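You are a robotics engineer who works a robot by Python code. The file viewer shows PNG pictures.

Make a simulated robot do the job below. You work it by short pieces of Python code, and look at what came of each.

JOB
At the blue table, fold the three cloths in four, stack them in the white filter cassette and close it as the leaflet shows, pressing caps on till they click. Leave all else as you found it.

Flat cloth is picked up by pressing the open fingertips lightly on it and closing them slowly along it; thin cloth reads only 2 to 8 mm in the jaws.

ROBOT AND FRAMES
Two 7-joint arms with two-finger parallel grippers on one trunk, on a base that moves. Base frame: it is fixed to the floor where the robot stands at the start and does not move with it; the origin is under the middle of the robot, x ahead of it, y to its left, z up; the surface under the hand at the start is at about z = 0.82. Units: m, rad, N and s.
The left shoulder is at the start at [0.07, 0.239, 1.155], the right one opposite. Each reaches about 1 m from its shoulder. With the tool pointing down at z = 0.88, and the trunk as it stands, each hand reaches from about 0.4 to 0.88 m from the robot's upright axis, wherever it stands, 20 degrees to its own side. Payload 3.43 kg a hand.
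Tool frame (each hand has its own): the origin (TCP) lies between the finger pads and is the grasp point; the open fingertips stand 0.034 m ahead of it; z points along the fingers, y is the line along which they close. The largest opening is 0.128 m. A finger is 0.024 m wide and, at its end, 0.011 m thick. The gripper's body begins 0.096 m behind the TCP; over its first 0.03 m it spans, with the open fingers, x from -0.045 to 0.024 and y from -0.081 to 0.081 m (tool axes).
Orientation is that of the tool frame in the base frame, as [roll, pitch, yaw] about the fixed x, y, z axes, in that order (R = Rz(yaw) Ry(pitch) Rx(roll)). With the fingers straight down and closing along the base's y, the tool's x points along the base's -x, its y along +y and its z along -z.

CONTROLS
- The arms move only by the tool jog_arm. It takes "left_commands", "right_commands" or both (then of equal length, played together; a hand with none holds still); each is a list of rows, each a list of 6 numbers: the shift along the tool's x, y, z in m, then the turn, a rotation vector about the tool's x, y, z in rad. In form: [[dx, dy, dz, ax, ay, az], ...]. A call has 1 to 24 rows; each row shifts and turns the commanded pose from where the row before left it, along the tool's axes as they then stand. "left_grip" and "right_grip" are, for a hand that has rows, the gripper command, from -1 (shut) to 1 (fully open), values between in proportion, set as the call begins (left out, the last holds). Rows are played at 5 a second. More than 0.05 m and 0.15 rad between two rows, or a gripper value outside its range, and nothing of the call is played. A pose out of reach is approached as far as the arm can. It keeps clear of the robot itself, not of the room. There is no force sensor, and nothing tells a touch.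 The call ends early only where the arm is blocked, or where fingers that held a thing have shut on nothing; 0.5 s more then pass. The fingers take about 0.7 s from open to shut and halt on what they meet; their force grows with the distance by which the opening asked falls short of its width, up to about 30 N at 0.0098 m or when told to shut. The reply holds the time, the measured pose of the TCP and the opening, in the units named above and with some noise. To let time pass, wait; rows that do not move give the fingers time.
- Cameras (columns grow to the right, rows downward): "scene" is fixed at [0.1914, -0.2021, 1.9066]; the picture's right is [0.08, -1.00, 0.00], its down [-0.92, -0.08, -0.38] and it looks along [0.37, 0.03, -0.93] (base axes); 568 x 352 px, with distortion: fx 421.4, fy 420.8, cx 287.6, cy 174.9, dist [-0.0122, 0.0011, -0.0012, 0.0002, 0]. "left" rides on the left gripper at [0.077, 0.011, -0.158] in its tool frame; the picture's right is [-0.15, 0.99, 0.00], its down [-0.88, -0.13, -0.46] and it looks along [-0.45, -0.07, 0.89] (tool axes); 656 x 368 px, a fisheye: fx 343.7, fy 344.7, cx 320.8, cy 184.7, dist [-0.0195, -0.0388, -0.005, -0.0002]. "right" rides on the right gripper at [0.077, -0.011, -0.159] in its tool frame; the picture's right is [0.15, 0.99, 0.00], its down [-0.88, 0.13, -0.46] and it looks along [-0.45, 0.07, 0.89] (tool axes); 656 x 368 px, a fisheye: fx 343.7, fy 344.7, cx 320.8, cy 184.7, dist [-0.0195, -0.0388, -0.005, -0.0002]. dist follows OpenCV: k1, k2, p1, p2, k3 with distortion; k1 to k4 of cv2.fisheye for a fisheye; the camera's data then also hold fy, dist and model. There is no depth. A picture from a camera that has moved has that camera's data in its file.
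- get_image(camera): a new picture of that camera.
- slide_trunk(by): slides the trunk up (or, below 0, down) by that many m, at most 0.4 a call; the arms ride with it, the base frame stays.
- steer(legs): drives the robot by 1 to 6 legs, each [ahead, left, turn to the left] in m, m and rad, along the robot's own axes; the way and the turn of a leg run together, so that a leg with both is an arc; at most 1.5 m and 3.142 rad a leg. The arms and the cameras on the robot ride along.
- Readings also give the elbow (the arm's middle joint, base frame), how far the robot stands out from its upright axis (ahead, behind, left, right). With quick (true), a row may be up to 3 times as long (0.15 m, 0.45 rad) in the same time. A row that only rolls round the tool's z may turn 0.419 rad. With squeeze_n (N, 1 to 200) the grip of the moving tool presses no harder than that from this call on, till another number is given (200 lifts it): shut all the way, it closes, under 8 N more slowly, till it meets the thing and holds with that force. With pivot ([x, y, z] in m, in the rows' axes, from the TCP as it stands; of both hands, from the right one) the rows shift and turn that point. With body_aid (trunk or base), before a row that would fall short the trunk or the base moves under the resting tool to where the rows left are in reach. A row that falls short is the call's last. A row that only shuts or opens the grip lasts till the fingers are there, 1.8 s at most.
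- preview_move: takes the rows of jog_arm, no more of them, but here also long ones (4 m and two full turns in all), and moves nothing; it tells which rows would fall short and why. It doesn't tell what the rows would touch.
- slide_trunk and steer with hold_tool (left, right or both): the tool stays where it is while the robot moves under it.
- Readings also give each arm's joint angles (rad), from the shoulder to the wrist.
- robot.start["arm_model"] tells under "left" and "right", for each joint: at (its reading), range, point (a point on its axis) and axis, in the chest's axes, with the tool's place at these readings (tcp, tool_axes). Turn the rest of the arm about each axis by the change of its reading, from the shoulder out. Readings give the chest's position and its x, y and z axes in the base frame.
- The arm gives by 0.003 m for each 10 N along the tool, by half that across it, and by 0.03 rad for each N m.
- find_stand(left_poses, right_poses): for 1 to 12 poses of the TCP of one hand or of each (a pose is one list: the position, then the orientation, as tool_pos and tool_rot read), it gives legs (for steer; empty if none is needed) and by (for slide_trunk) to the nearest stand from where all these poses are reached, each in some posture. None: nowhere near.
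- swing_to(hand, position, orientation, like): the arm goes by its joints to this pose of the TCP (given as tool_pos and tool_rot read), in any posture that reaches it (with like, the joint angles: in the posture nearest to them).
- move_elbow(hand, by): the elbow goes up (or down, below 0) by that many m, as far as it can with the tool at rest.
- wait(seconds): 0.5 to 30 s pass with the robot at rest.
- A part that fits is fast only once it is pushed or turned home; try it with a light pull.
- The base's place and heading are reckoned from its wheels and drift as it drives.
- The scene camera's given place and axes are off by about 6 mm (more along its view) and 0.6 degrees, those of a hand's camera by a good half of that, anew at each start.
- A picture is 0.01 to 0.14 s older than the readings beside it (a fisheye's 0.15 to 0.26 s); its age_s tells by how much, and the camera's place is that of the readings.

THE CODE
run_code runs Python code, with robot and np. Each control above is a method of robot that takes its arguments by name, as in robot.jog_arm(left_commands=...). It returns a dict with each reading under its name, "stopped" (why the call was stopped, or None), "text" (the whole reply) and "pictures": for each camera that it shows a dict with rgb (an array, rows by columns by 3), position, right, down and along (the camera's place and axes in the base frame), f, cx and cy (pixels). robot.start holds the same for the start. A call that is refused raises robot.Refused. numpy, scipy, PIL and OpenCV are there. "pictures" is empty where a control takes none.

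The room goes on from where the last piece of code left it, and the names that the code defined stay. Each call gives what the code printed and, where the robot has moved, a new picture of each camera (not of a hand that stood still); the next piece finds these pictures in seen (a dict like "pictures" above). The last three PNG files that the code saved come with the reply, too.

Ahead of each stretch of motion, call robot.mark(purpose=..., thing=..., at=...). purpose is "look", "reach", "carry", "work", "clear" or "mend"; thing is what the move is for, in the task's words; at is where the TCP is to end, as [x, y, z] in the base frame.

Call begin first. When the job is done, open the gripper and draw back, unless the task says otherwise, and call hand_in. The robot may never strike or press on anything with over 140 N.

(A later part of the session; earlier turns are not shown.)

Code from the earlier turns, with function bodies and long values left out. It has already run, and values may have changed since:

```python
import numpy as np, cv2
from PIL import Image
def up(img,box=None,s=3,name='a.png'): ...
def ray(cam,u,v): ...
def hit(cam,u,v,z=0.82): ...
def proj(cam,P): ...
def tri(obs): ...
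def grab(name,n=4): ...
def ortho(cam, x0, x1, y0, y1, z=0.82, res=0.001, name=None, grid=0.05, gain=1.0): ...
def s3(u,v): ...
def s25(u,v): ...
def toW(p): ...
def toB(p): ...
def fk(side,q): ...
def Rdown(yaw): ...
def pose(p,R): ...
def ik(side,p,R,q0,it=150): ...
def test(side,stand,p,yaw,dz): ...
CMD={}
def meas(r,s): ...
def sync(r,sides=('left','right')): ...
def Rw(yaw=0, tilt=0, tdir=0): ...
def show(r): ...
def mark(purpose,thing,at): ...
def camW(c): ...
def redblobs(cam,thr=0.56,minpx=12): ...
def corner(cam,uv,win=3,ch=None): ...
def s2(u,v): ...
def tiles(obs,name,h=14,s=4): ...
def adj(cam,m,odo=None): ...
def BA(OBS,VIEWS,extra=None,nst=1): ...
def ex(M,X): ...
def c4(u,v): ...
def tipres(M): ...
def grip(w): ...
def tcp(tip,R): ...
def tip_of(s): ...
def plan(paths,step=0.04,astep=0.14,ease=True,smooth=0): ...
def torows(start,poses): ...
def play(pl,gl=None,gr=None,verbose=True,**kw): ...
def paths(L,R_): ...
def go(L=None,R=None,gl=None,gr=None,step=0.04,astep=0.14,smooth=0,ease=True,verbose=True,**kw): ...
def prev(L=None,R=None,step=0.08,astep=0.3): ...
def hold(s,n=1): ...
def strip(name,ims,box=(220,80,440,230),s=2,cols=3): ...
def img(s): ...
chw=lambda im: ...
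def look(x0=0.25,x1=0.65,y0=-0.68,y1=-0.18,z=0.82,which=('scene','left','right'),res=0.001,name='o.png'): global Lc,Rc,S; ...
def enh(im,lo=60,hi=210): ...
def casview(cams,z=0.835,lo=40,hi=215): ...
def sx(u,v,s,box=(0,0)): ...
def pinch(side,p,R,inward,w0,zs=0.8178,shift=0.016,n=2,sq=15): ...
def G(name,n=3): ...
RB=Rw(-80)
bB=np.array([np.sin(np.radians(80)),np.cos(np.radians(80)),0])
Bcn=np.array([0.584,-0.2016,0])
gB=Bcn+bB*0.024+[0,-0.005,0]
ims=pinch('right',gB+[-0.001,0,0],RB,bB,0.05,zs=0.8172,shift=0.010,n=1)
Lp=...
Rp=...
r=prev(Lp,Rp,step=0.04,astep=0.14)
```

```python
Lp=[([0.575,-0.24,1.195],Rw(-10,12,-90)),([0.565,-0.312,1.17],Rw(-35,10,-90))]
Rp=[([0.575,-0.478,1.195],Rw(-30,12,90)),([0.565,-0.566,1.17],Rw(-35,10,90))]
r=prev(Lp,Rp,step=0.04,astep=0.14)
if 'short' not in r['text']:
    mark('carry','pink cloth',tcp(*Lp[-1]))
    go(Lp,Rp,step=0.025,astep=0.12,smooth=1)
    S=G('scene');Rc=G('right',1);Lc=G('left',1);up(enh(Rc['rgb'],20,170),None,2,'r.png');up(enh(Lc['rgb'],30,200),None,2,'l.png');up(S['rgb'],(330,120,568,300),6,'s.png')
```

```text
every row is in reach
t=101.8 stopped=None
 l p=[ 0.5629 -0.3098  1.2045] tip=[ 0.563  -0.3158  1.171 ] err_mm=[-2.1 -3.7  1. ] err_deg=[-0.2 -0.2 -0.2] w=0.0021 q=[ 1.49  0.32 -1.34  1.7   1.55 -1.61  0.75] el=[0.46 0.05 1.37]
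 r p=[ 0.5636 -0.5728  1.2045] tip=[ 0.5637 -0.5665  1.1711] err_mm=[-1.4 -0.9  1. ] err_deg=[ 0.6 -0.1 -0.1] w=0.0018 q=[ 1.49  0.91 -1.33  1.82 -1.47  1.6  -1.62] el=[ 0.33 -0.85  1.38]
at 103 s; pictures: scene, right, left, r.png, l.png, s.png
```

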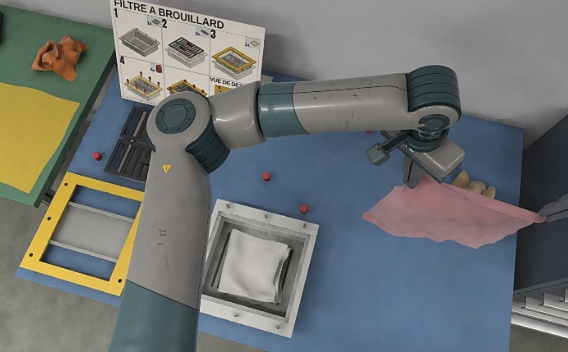

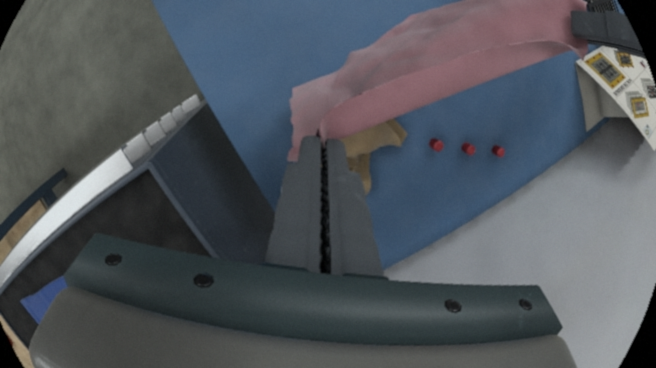

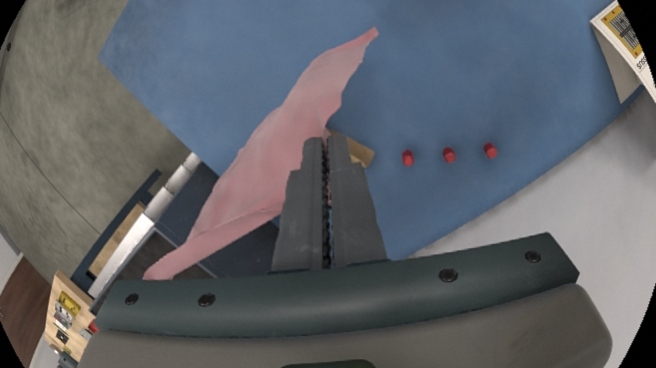

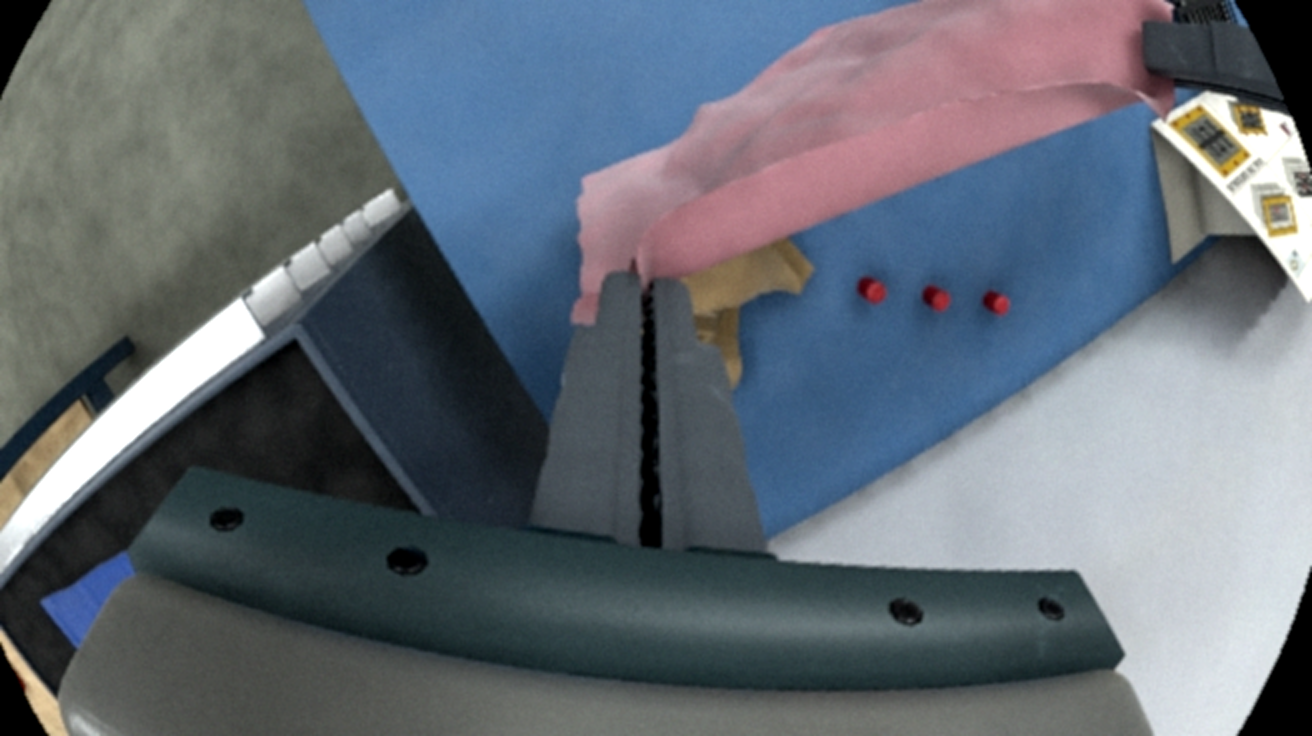

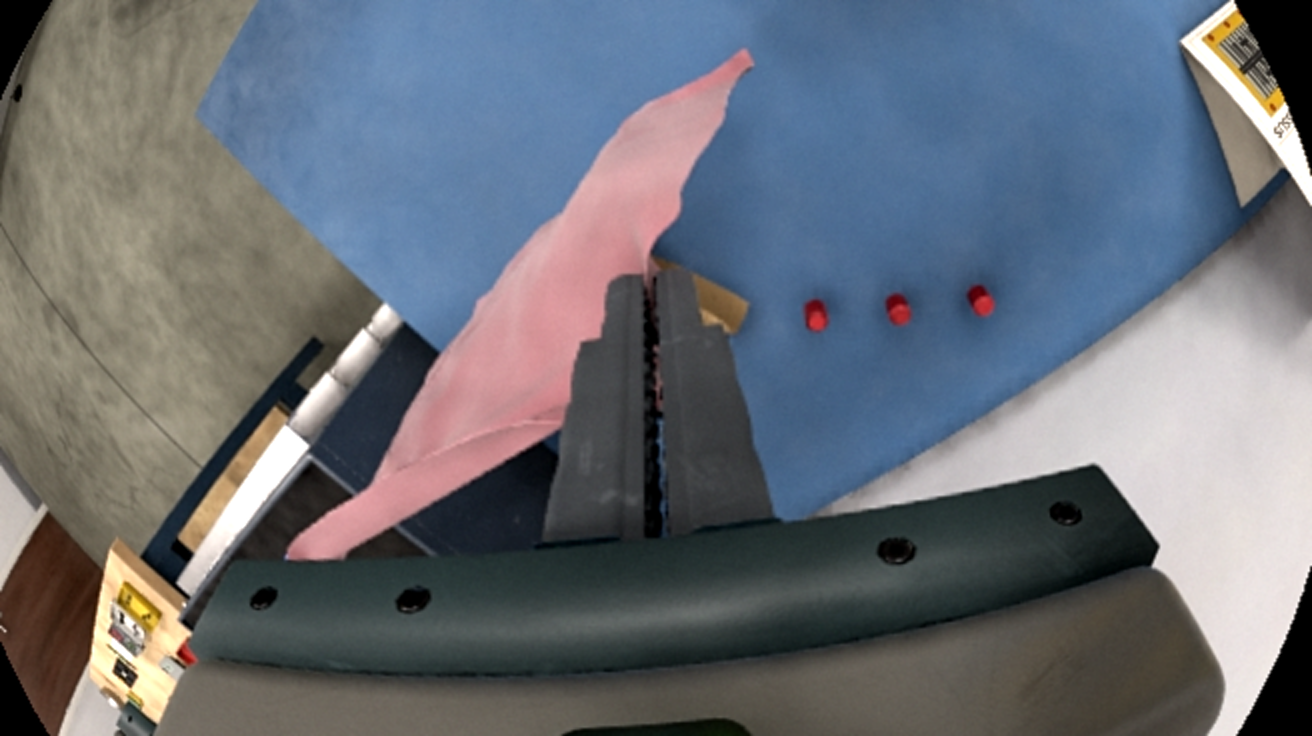

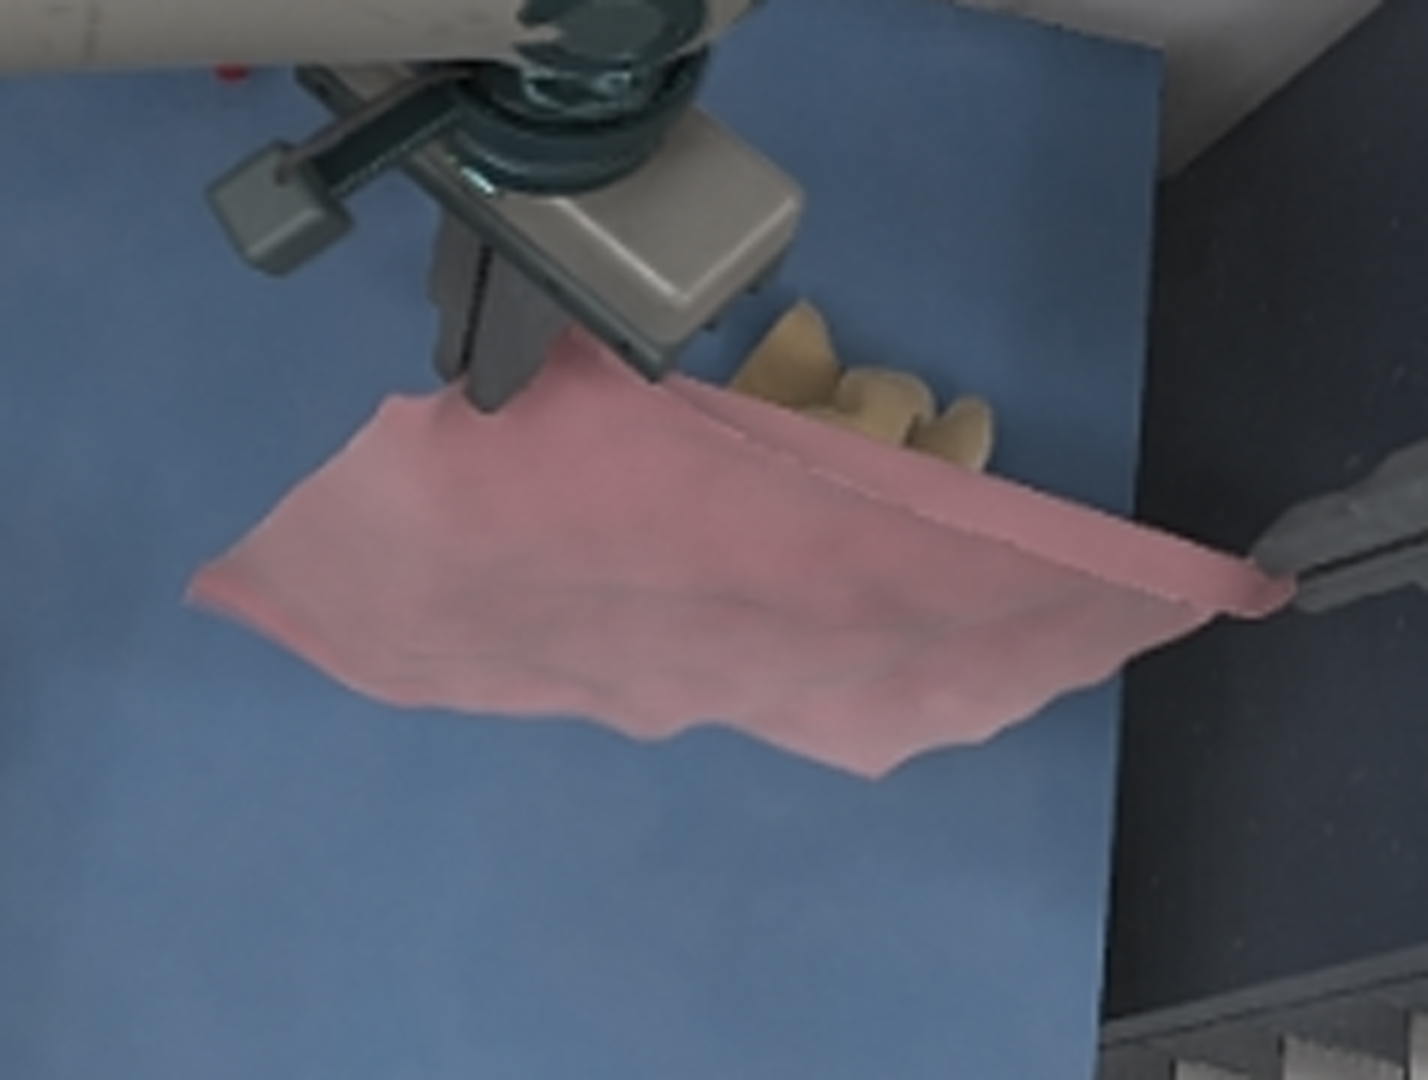

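```python
def pair(pts,vl,vr,RL_,RR_): return [([u,vl,z],RL_) for u,z in pts],[([u,vr,z],RR_) for u,z in pts]
RLh=Rw(-35,8,-90);RRh=Rw(-35,8,90)
pts=[(0.565,1.135),(0.535,1.10),(0.49,1.062),(0.44,1.018),(0.395,0.975),(0.372,0.952)]
Lp,Rp=pair(pts,-0.317,-0.562,RLh,RRh)
r=prev(Lp,Rp,step=0.04,astep=0.14)
if 'short' not in r['text']:
    mark('work','pink cloth',tcp(*Lp[-1]))
    go(Lp,Rp,step=0.022,astep=0.12,smooth=1)
    look(0.30,0.65,-0.68,-0.22,z=0.82);up(enh(Rc['rgb'],20,170),None,2,'r.png');up(enh(Lc['rgb'],30,200),None,2,'l.png')
```

```text
every row is in reach
t=107.1 stopped=None
 l p=[ 0.3714 -0.3123  0.9866] tip=[ 0.3713 -0.317   0.9529] err_mm=[-0.6  0.   0.9] err_deg=[0.  0.2 0.2] w=0.0021 q=[ 1.13  0.34 -1.62  2.14  1.08 -1.49  1.19] el=[0.41 0.06 1.22]
 r p=[ 0.372  -0.5654  0.9872] tip=[ 0.3721 -0.5606  0.9535] err_mm=[0.  1.3 1.5] err_deg=[ 0.1 -0.1 -0.2] w=0.0018 q=[ 1.08  1.1  -1.56  2.32 -1.99  1.28 -1.29] el=[ 0.24 -0.9   1.29]
at 107 s; pictures: scene, right, left, o.png, r.png, l.png
```

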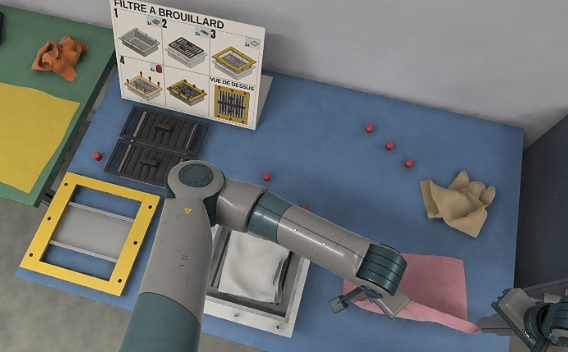

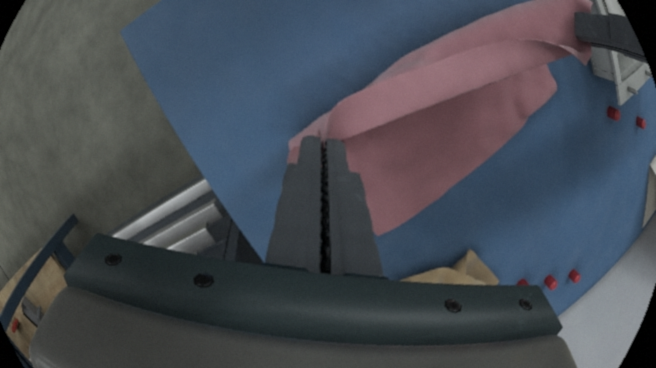

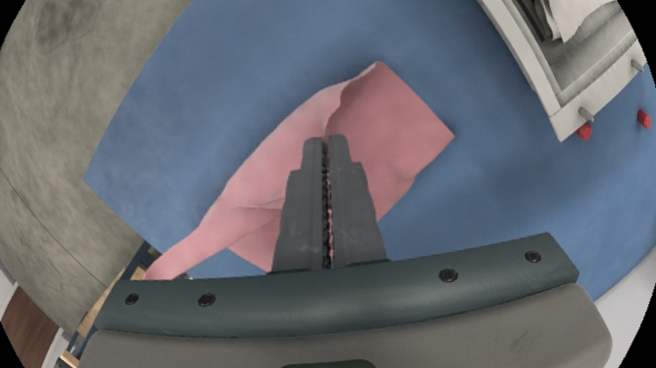

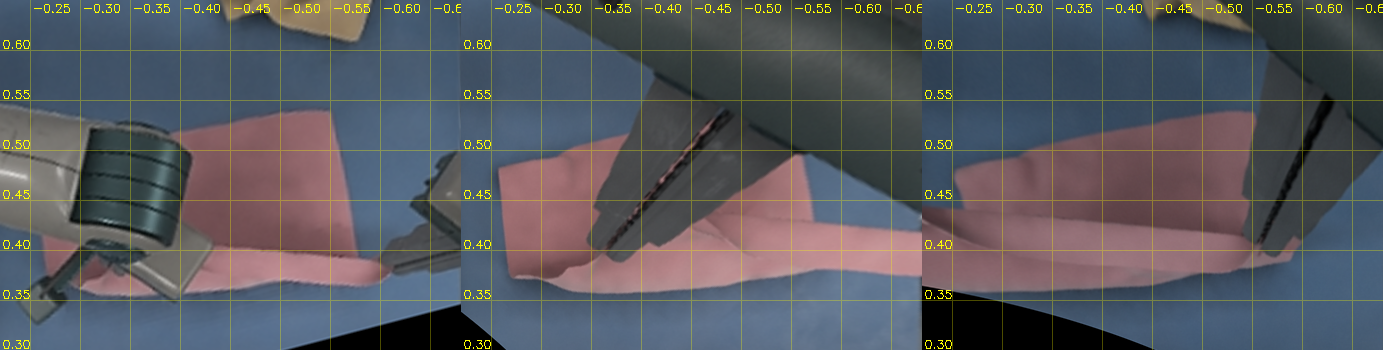

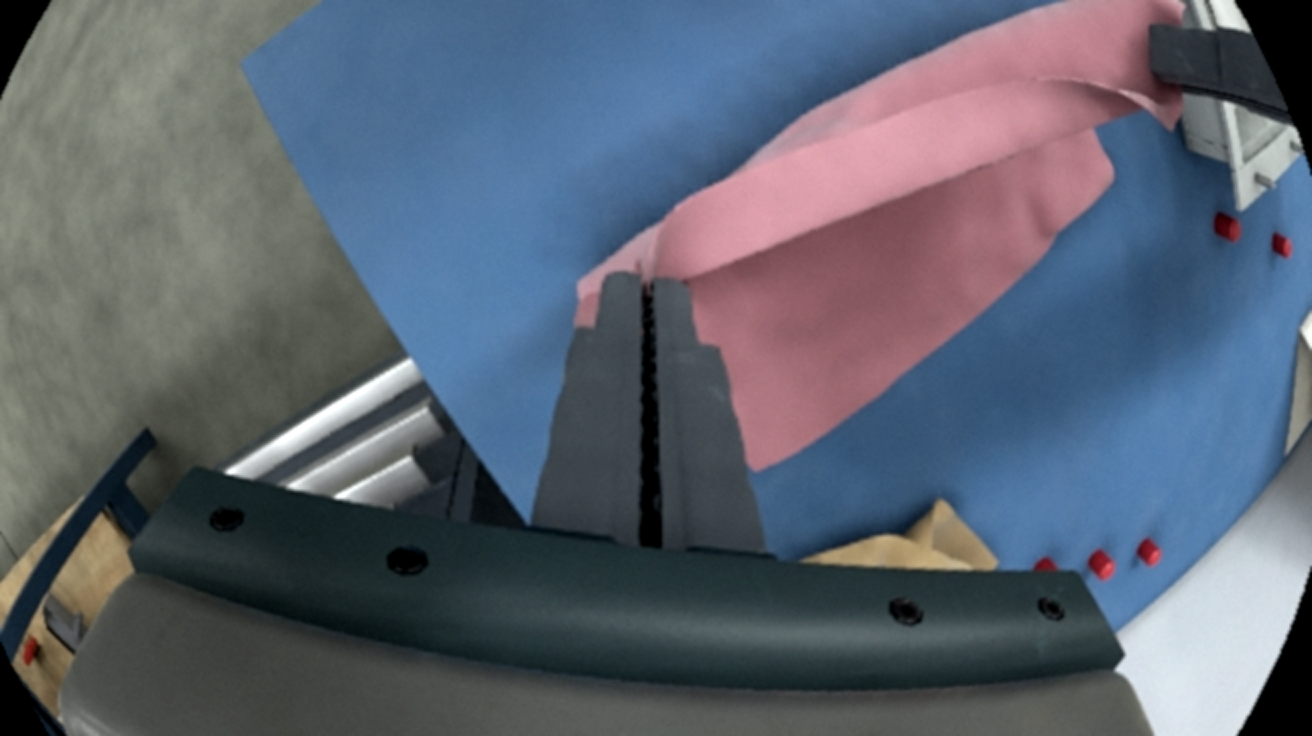

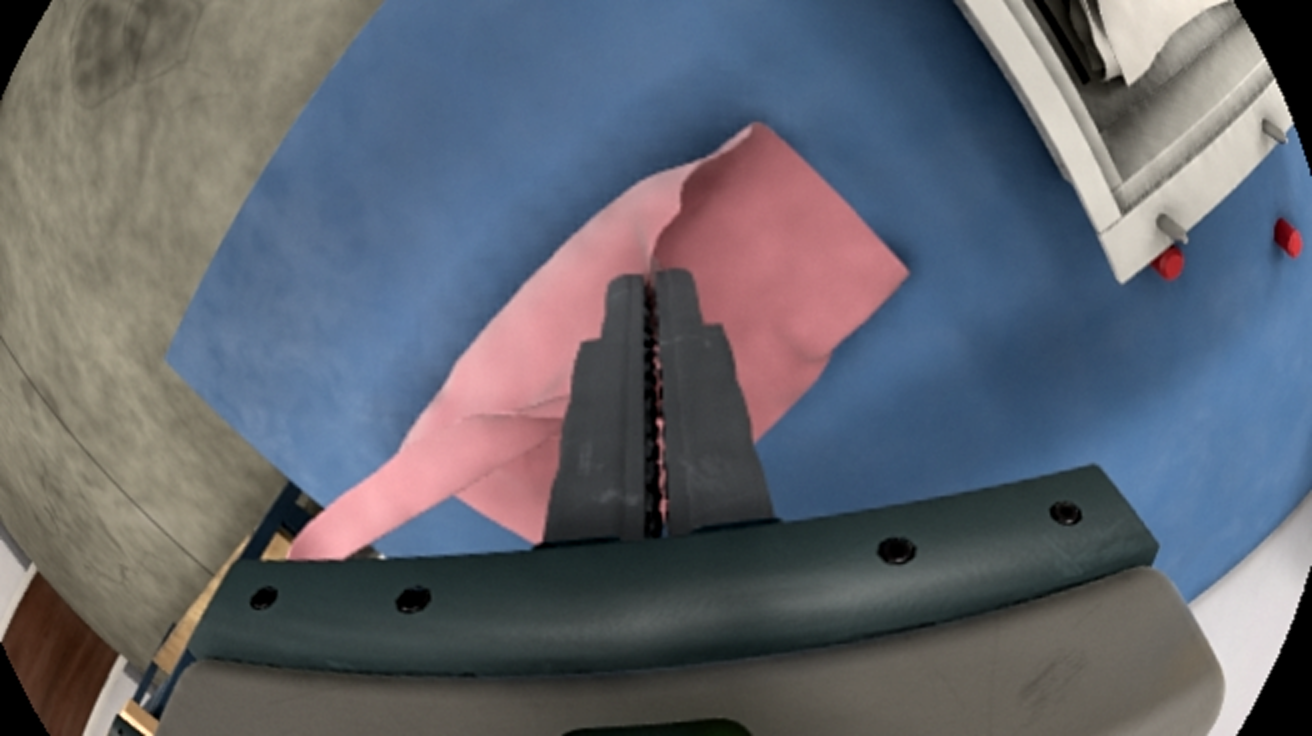

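```python
FLc=np.array([0.481,-0.257,0]);FRc=np.array([0.539,-0.551,0]);M=(FLc+FRc)/2
b_=(FLc-FRc)/np.linalg.norm(FLc-FRc);a_=np.array([b_[1],-b_[0],0]);th=np.degrees(np.arctan2(a_[1],a_[0]));print(th)
pts=[(-0.155,0.938,0),(-0.150,0.925,3),(-0.11,0.92,12),(-0.07,0.90,22),(-0.042,0.868,30),(-0.030,0.845,35)]
Lp=[(M+a_*s+b_*0.123+[0,0,z],Rw(-35+th,t,180+th)) for s,z,t in pts]
Rp=[(M+a_*s-b_*0.123+[0,0,z],Rw(-38+th,t,180+th)) for s,z,t in pts]
r=prev(Lp,Rp,step=0.04,astep=0.14)
if 'short' not in r['text']:
    mark('work','pink cloth',tcp(*Lp[-1]))
    go(Lp,Rp,step=0.018,astep=0.1,smooth=1)
    look(0.30,0.60,-0.63,-0.21,z=0.822,res=0.0008);up(enh(Rc['rgb'],20,170),None,2,'r.png');up(enh(Lc['rgb'],30,200),None,2,'l.png')
```

```text
11.159943865032764
every row is in reach
t=110.4 stopped=None
 l p=[ 0.4753 -0.2849  0.8743] tip=[ 0.4561 -0.2886  0.8465] err_mm=[-0.6  0.5  1.4] err_deg=[ 0.2  0.2 -0.1] w=0.0021 q=[ 1.01  0.19 -1.49  1.14  1.63 -1.58  0.5 ] el=[ 0.4  -0.01  1.17]
 r p=[ 0.524  -0.5255  0.8748] tip=[ 0.5049 -0.5292  0.8469] err_mm=[0.5 1.2 1.9] err_deg=[ 0.1 -0.1 -0.1] w=0.0018 q=[ 1.11  0.41 -1.64  1.06 -1.54  1.69 -2.  ] el=[ 0.4  -0.68  1.22]
at 110 s; pictures: scene, right, left, o.png, r.png, l.png
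```

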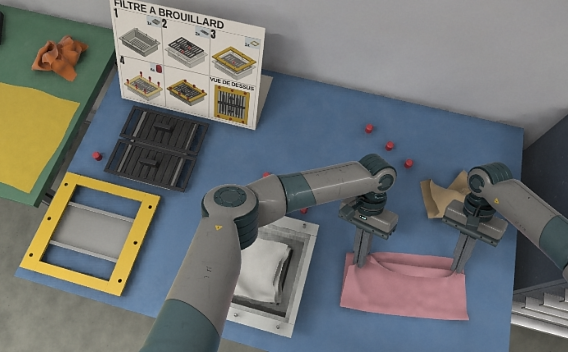

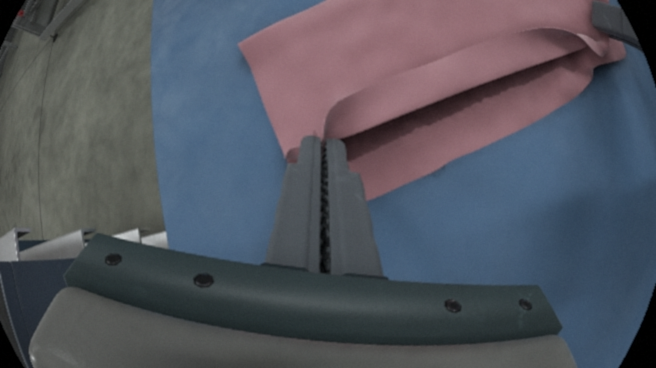

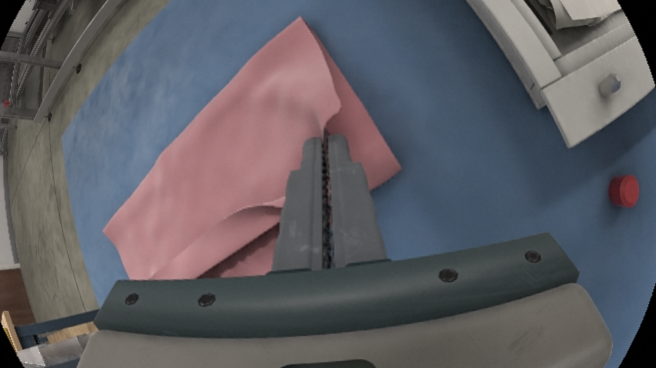

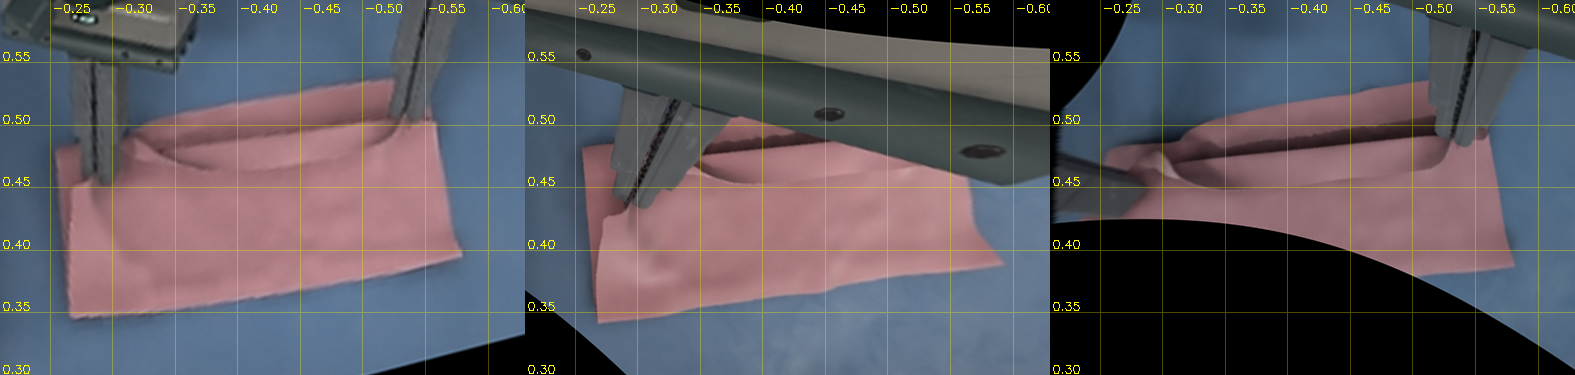

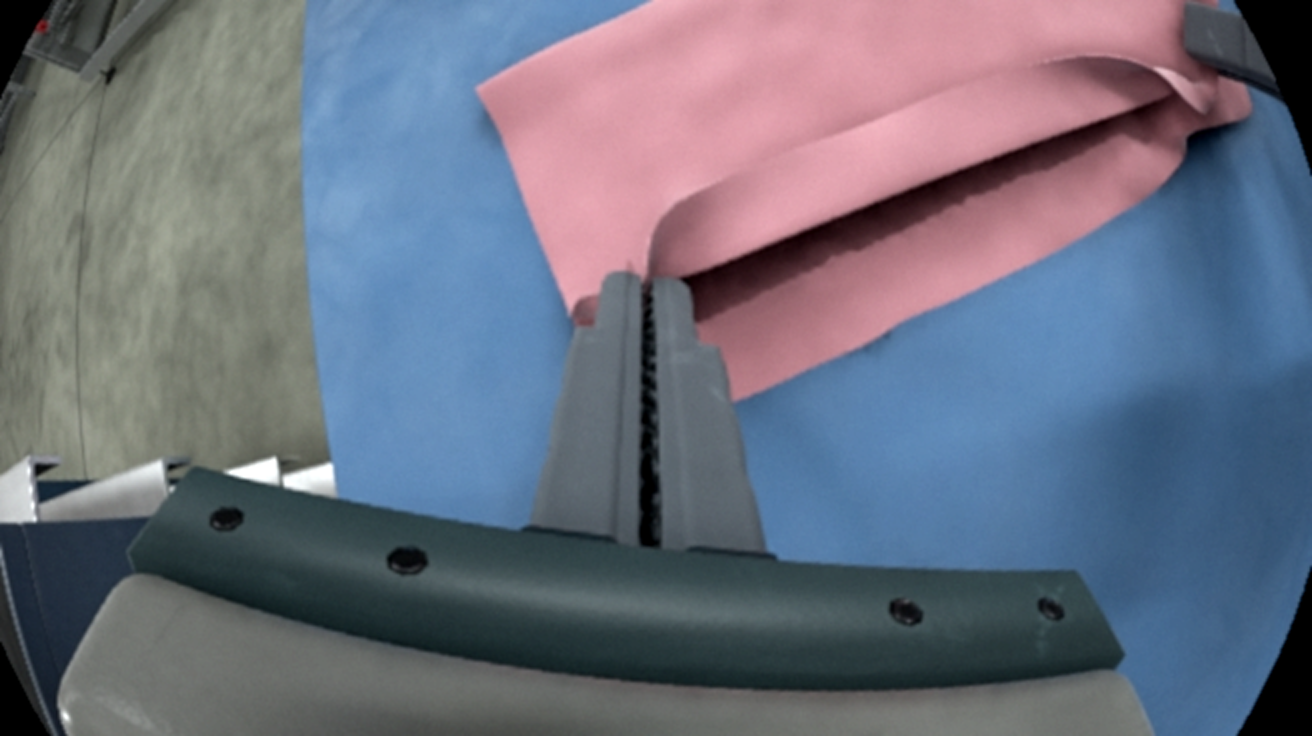

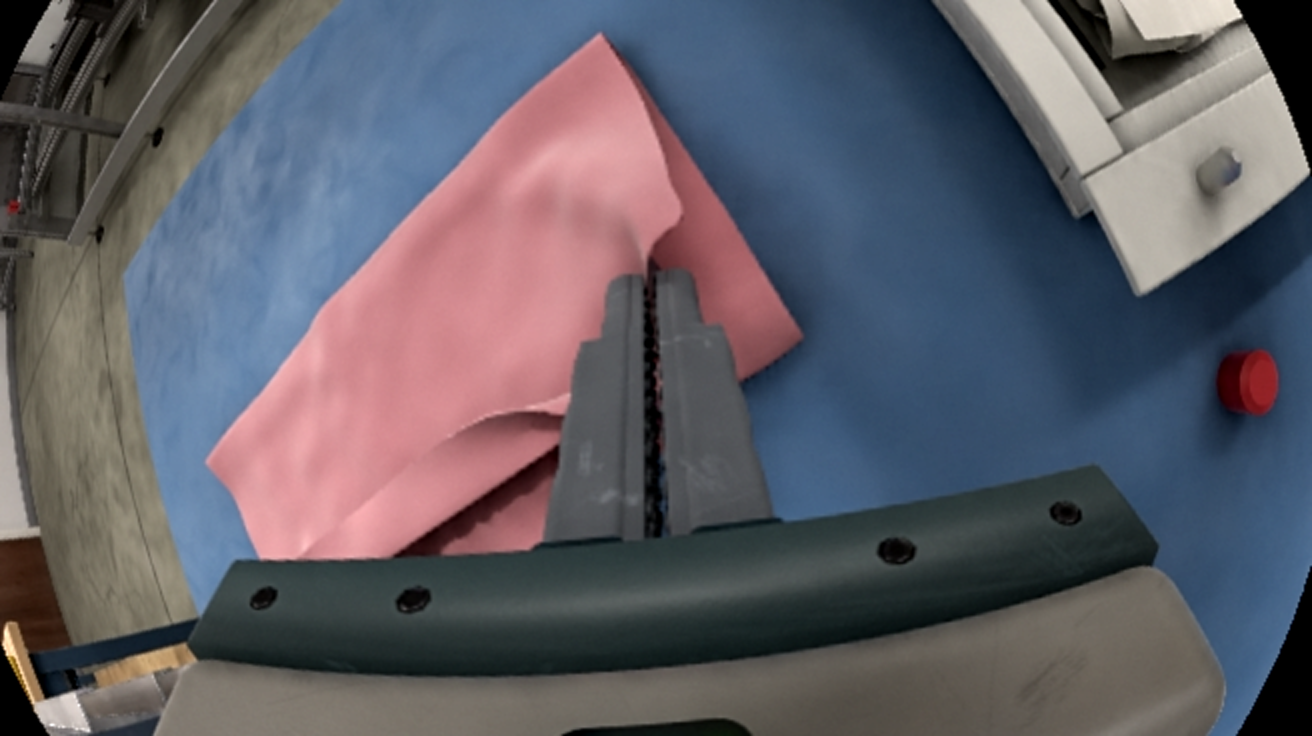

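```python
mark('clear','pink cloth',[0.45,-0.33,0.90])
play({s:hold(s) for s in CMD},0.05,0.05,verbose=False)
def CF(s,t,z): return M+a_*s+b_*t+[0,0,z]
Rq=Rw(th)
Lp=[(CF(-0.02,0.127,0.885),Rw(-20,25,180+th)),(CF(-0.06,0.105,0.885),Rw(0,6,180+th)),(CF(-0.082,0.095,0.862),Rq)]
Rp=[(CF(-0.02,-0.127,0.885),Rw(-20,25,180+th)),(CF(-0.06,-0.105,0.885),Rw(0,6,180+th)),(CF(-0.082,-0.095,0.862),Rq)]
r=prev(Lp,Rp,step=0.04,astep=0.14)
if 'short' not in r['text']:
    go(Lp,Rp,0.06,0.06,step=0.025,astep=0.14,smooth=1)
    look(0.30,0.60,-0.63,-0.21,z=0.825,res=0.0008);up(enh(Rc['rgb'],20,170),None,2,'r.png');up(enh(Lc['rgb'],30,200),None,2,'l.png')
```

```text
every row is in reach
t=113.4 stopped=None
 l p=[ 0.4099 -0.3264  0.897 ] tip=[ 0.4098 -0.3263  0.863 ] err_mm=[-1.3  0.3  1. ] err_deg=[0.1 0.1 0.1] w=0.0602 q=[ 1.01  0.23 -1.64  1.83  0.99 -1.52  1.83] el=[0.4  0.01 1.17]
 r p=[ 0.4481 -0.5121  0.8976] tip=[ 0.4483 -0.5121  0.8636] err_mm=[0.2 1.  1.6] err_deg=[-0.  -0.2  0. ] w=0.0598 q=[ 1.1   0.77 -1.71  1.98 -2.09  1.3  -2.04] el=[ 0.33 -0.81  1.24]
at 113 s; pictures: scene, right, left, o.png, r.png, l.png
```

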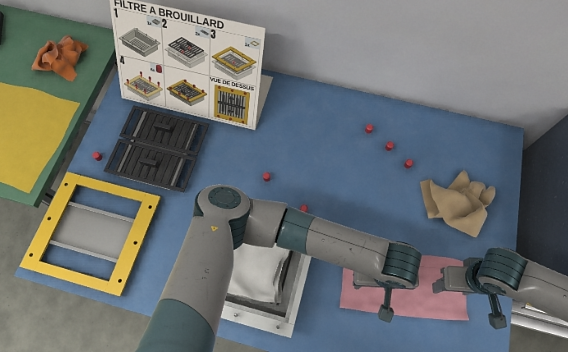

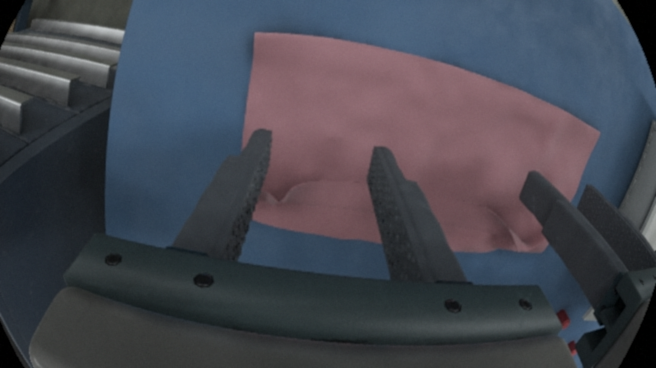

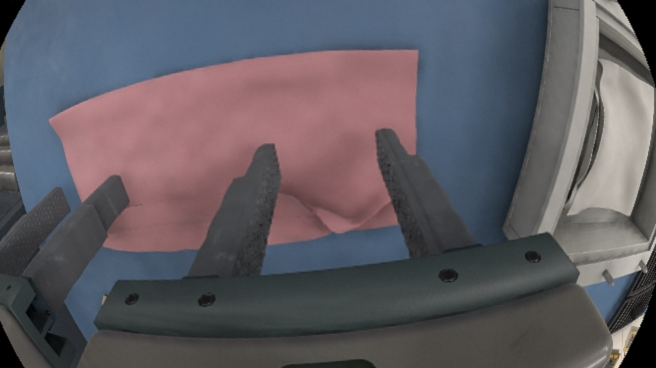

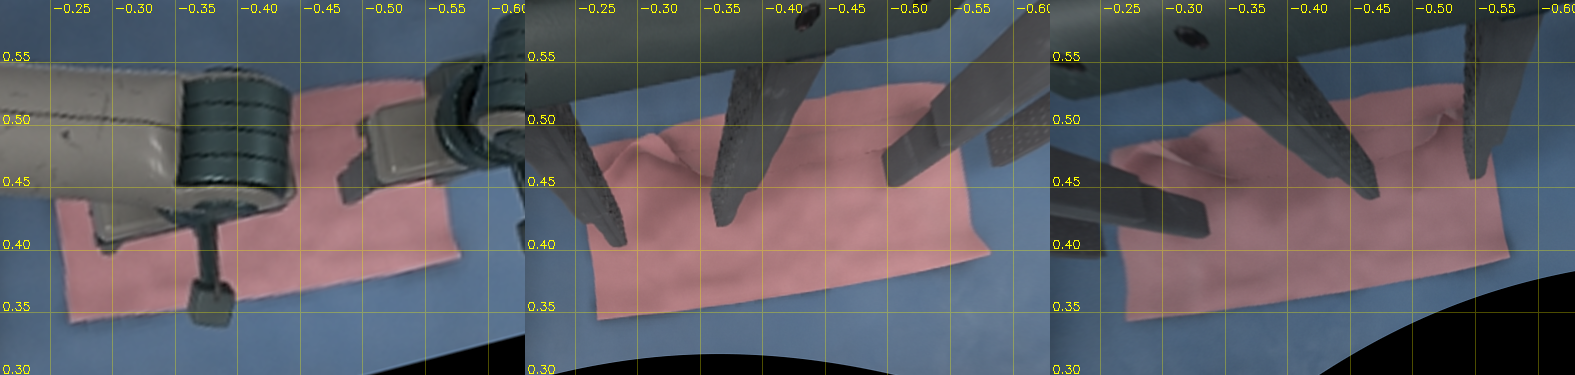

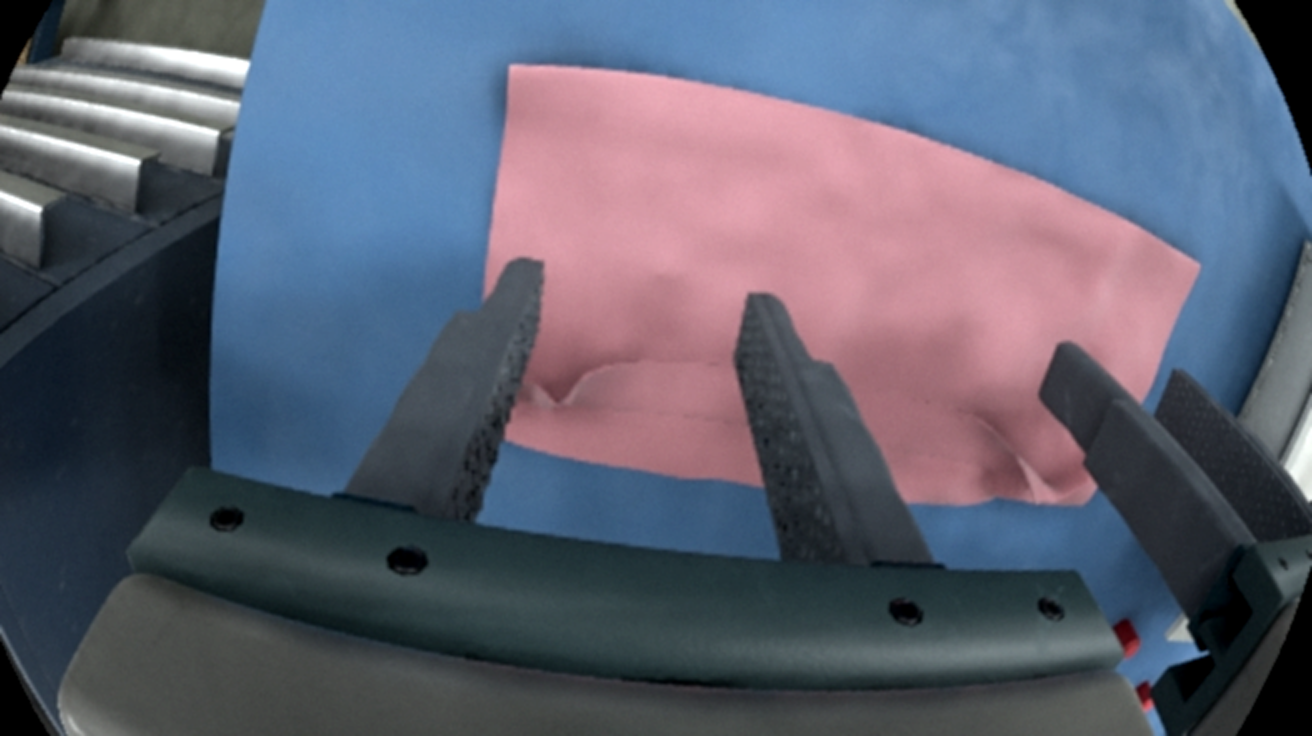

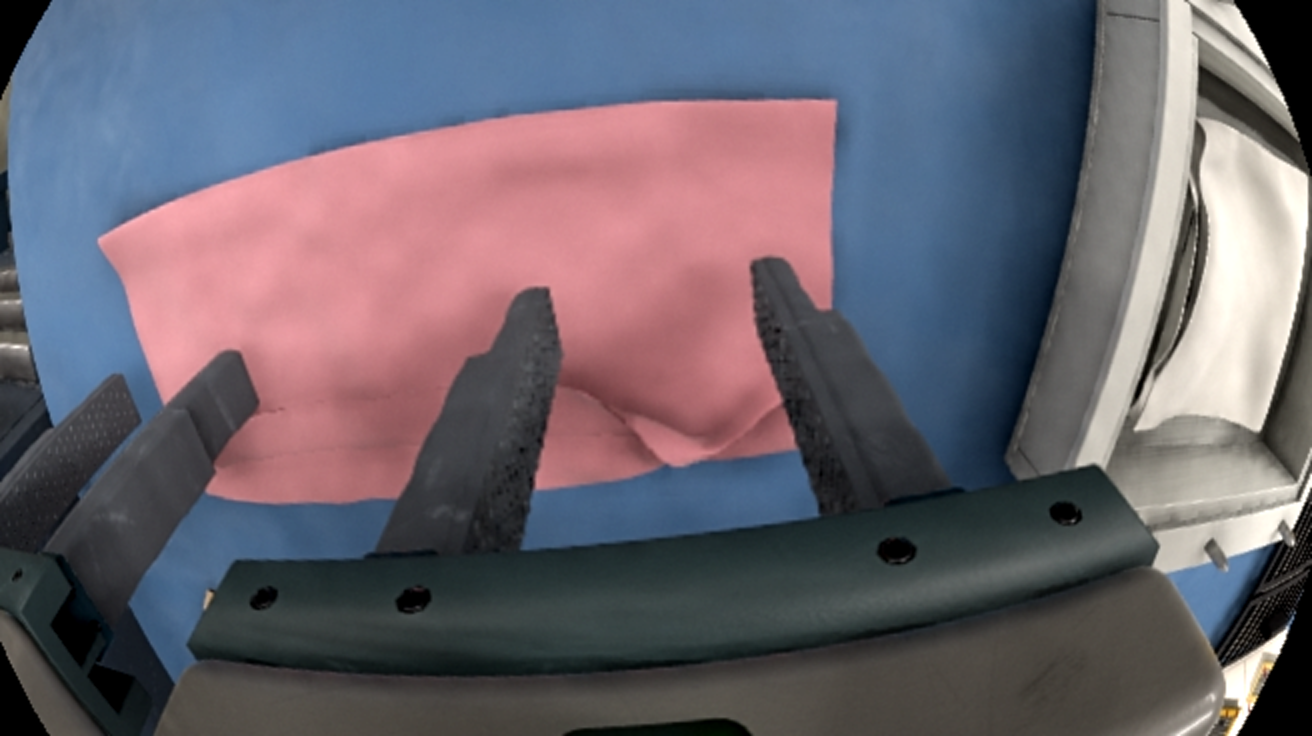

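```python
def clothview(cam,s0,s1,t0,t1,z,res=0.0004,sharp=3.0):
    ss=np.arange(s1,s0,-res);tt=np.arange(t1,t0,-res);Ss,Tt=np.meshgrid(ss,tt,indexing='ij')
    Pw=M+Ss[...,None]*a_+Tt[...,None]*b_+[0,0,z]; uv=proj(cam,Pw).astype(np.float32)
    im=cv2.remap(cam['rgb'],uv[...,0],uv[...,1],cv2.INTER_CUBIC).astype(np.float32)
    bl=cv2.GaussianBlur(im,(0,0),12); im=np.clip(bl*1.15+(cv2.GaussianBlur(im,(0,0),1)-bl)*sharp,0,255).astype(np.uint8)
    for s in np.arange(np.ceil(s0/.02)*.02,s1,.02):
        r=int(round((s1-s)/res));cv2.line(im,(0,r),(12,r),(255,255,0),1);cv2.putText(im,'%.2f'%s,(14,r+4),0,.4,(255,255,0),1)
        for t in np.arange(np.ceil(t0/.02)*.02,t1,.02): cv2.circle(im,(int(round((t1-t)/res)),r),1,(255,255,0),-1)
    for t in np.arange(np.ceil(t0/.02)*.02,t1,.02):
        c=int(round((t1-t)/res));cv2.putText(im,'%.2f'%t,(c-14,12),0,.35,(255,255,0),1)
    return im
Lc=G('left',8);Rc=G('right',8)
Image.fromarray(np.vstack([clothview(c,-0.16,0.02,-0.18,0.18,0.824,res=0.00028) for c in (Lc,Rc)])).save('o.png')
```

```text
at 113 s; pictures: o.png
```

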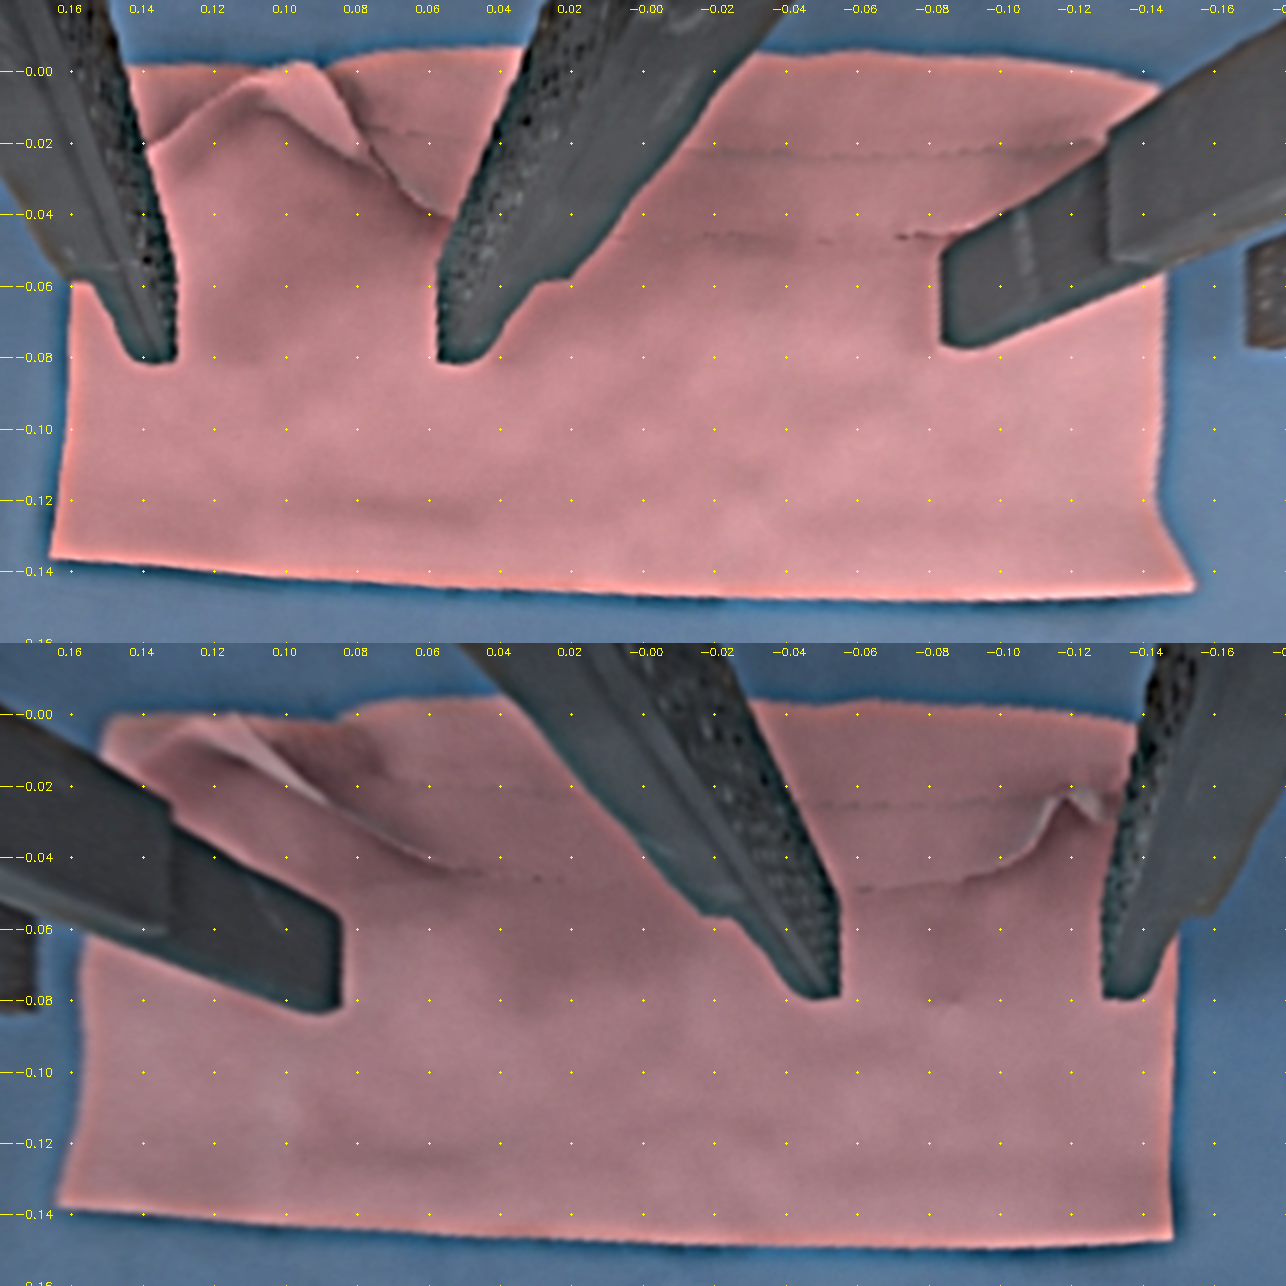

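```python
pL=CF(-0.064,0.126,0.8185)
Lp=[(CF(-0.07,0.12,0.85),Rq),(pL+[0,0,0.016],Rq),(pL,Rq)]
Rp=[(CF(-0.07,-0.06,0.855),Rq),(CF(-0.067,-0.05,0.836),Rq),(CF(-0.067,-0.05,0.8223),Rq)]
arc=[(-0.047,0.8225),(-0.043,0.827),(-0.038,0.833),(-0.031,0.837),(-0.022,0.839),(-0.008,0.836),(0.008,0.829),(0.018,0.829),(0.02,0.85)]
Rq2=[(CF(s-0.012,-0.05,z),Rq) for s,z in arc]
r=prev(Lp+[Lp[-1]]*len(arc),Rp+Rq2,step=0.04,astep=0.14)
if 'short' not in r['text']:
    mark('work','pink cloth',tcp(*Rq2[-2]))
    go(Lp,Rp,0.072,0.085,step=[0.025,0.02,0.008])
    go(None,Rq2,step=[0.005]*4+[0.008]*4+[0.015],ease=False)
    Lc=G('left',6);Rc=G('right',6)
    Image.fromarray(np.vstack([clothview(c,-0.16,0.02,-0.18,0.18,0.824,res=0.00028) for c in (Lc,Rc)])).save('o.png')
```

```text
every row is in reach
t=115.1 stopped=None
 l p=[ 0.4221 -0.2923  0.8561] tip=[ 0.422  -0.2925  0.8221] err_mm=[-0.7  0.4  3.6] err_deg=[-0.3  0.1  0.1] w=0.0721 q=[ 0.98  0.3  -1.67  1.78  0.95 -1.43  1.75] el=[0.39 0.04 1.16]
 r p=[ 0.4545 -0.4647  0.8581] tip=[ 0.4546 -0.4648  0.8241] err_mm=[0.6 1.3 1.8] err_deg=[-0.1 -0.1  0. ] w=0.0851 q=[ 1.05  0.64 -1.72  1.87 -2.13  1.28 -2.  ] el=[ 0.35 -0.77  1.21]
t=118.5 stopped=None
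 l p=[ 0.4222 -0.2922  0.856 ] tip=[ 0.4221 -0.2925  0.822 ] err_mm=[-0.7  0.5  3.5] err_deg=[-0.4  0.   0.1] w=0.0721 q=[ 0.98  0.3  -1.67  1.78  0.95 -1.43  1.75] el=[0.39 0.04 1.16]
 r p=[ 0.5281 -0.4502  0.8864] tip=[ 0.5282 -0.4502  0.8524] err_mm=[0.6 1.3 2.4] err_deg=[-0.  -0.1  0. ] w=0.0851 q=[ 1.13  0.56 -1.67  1.69 -2.    1.29 -2.14] el=[ 0.38 -0.74  1.23]
at 119 s; pictures: scene, right, left, o.png
```

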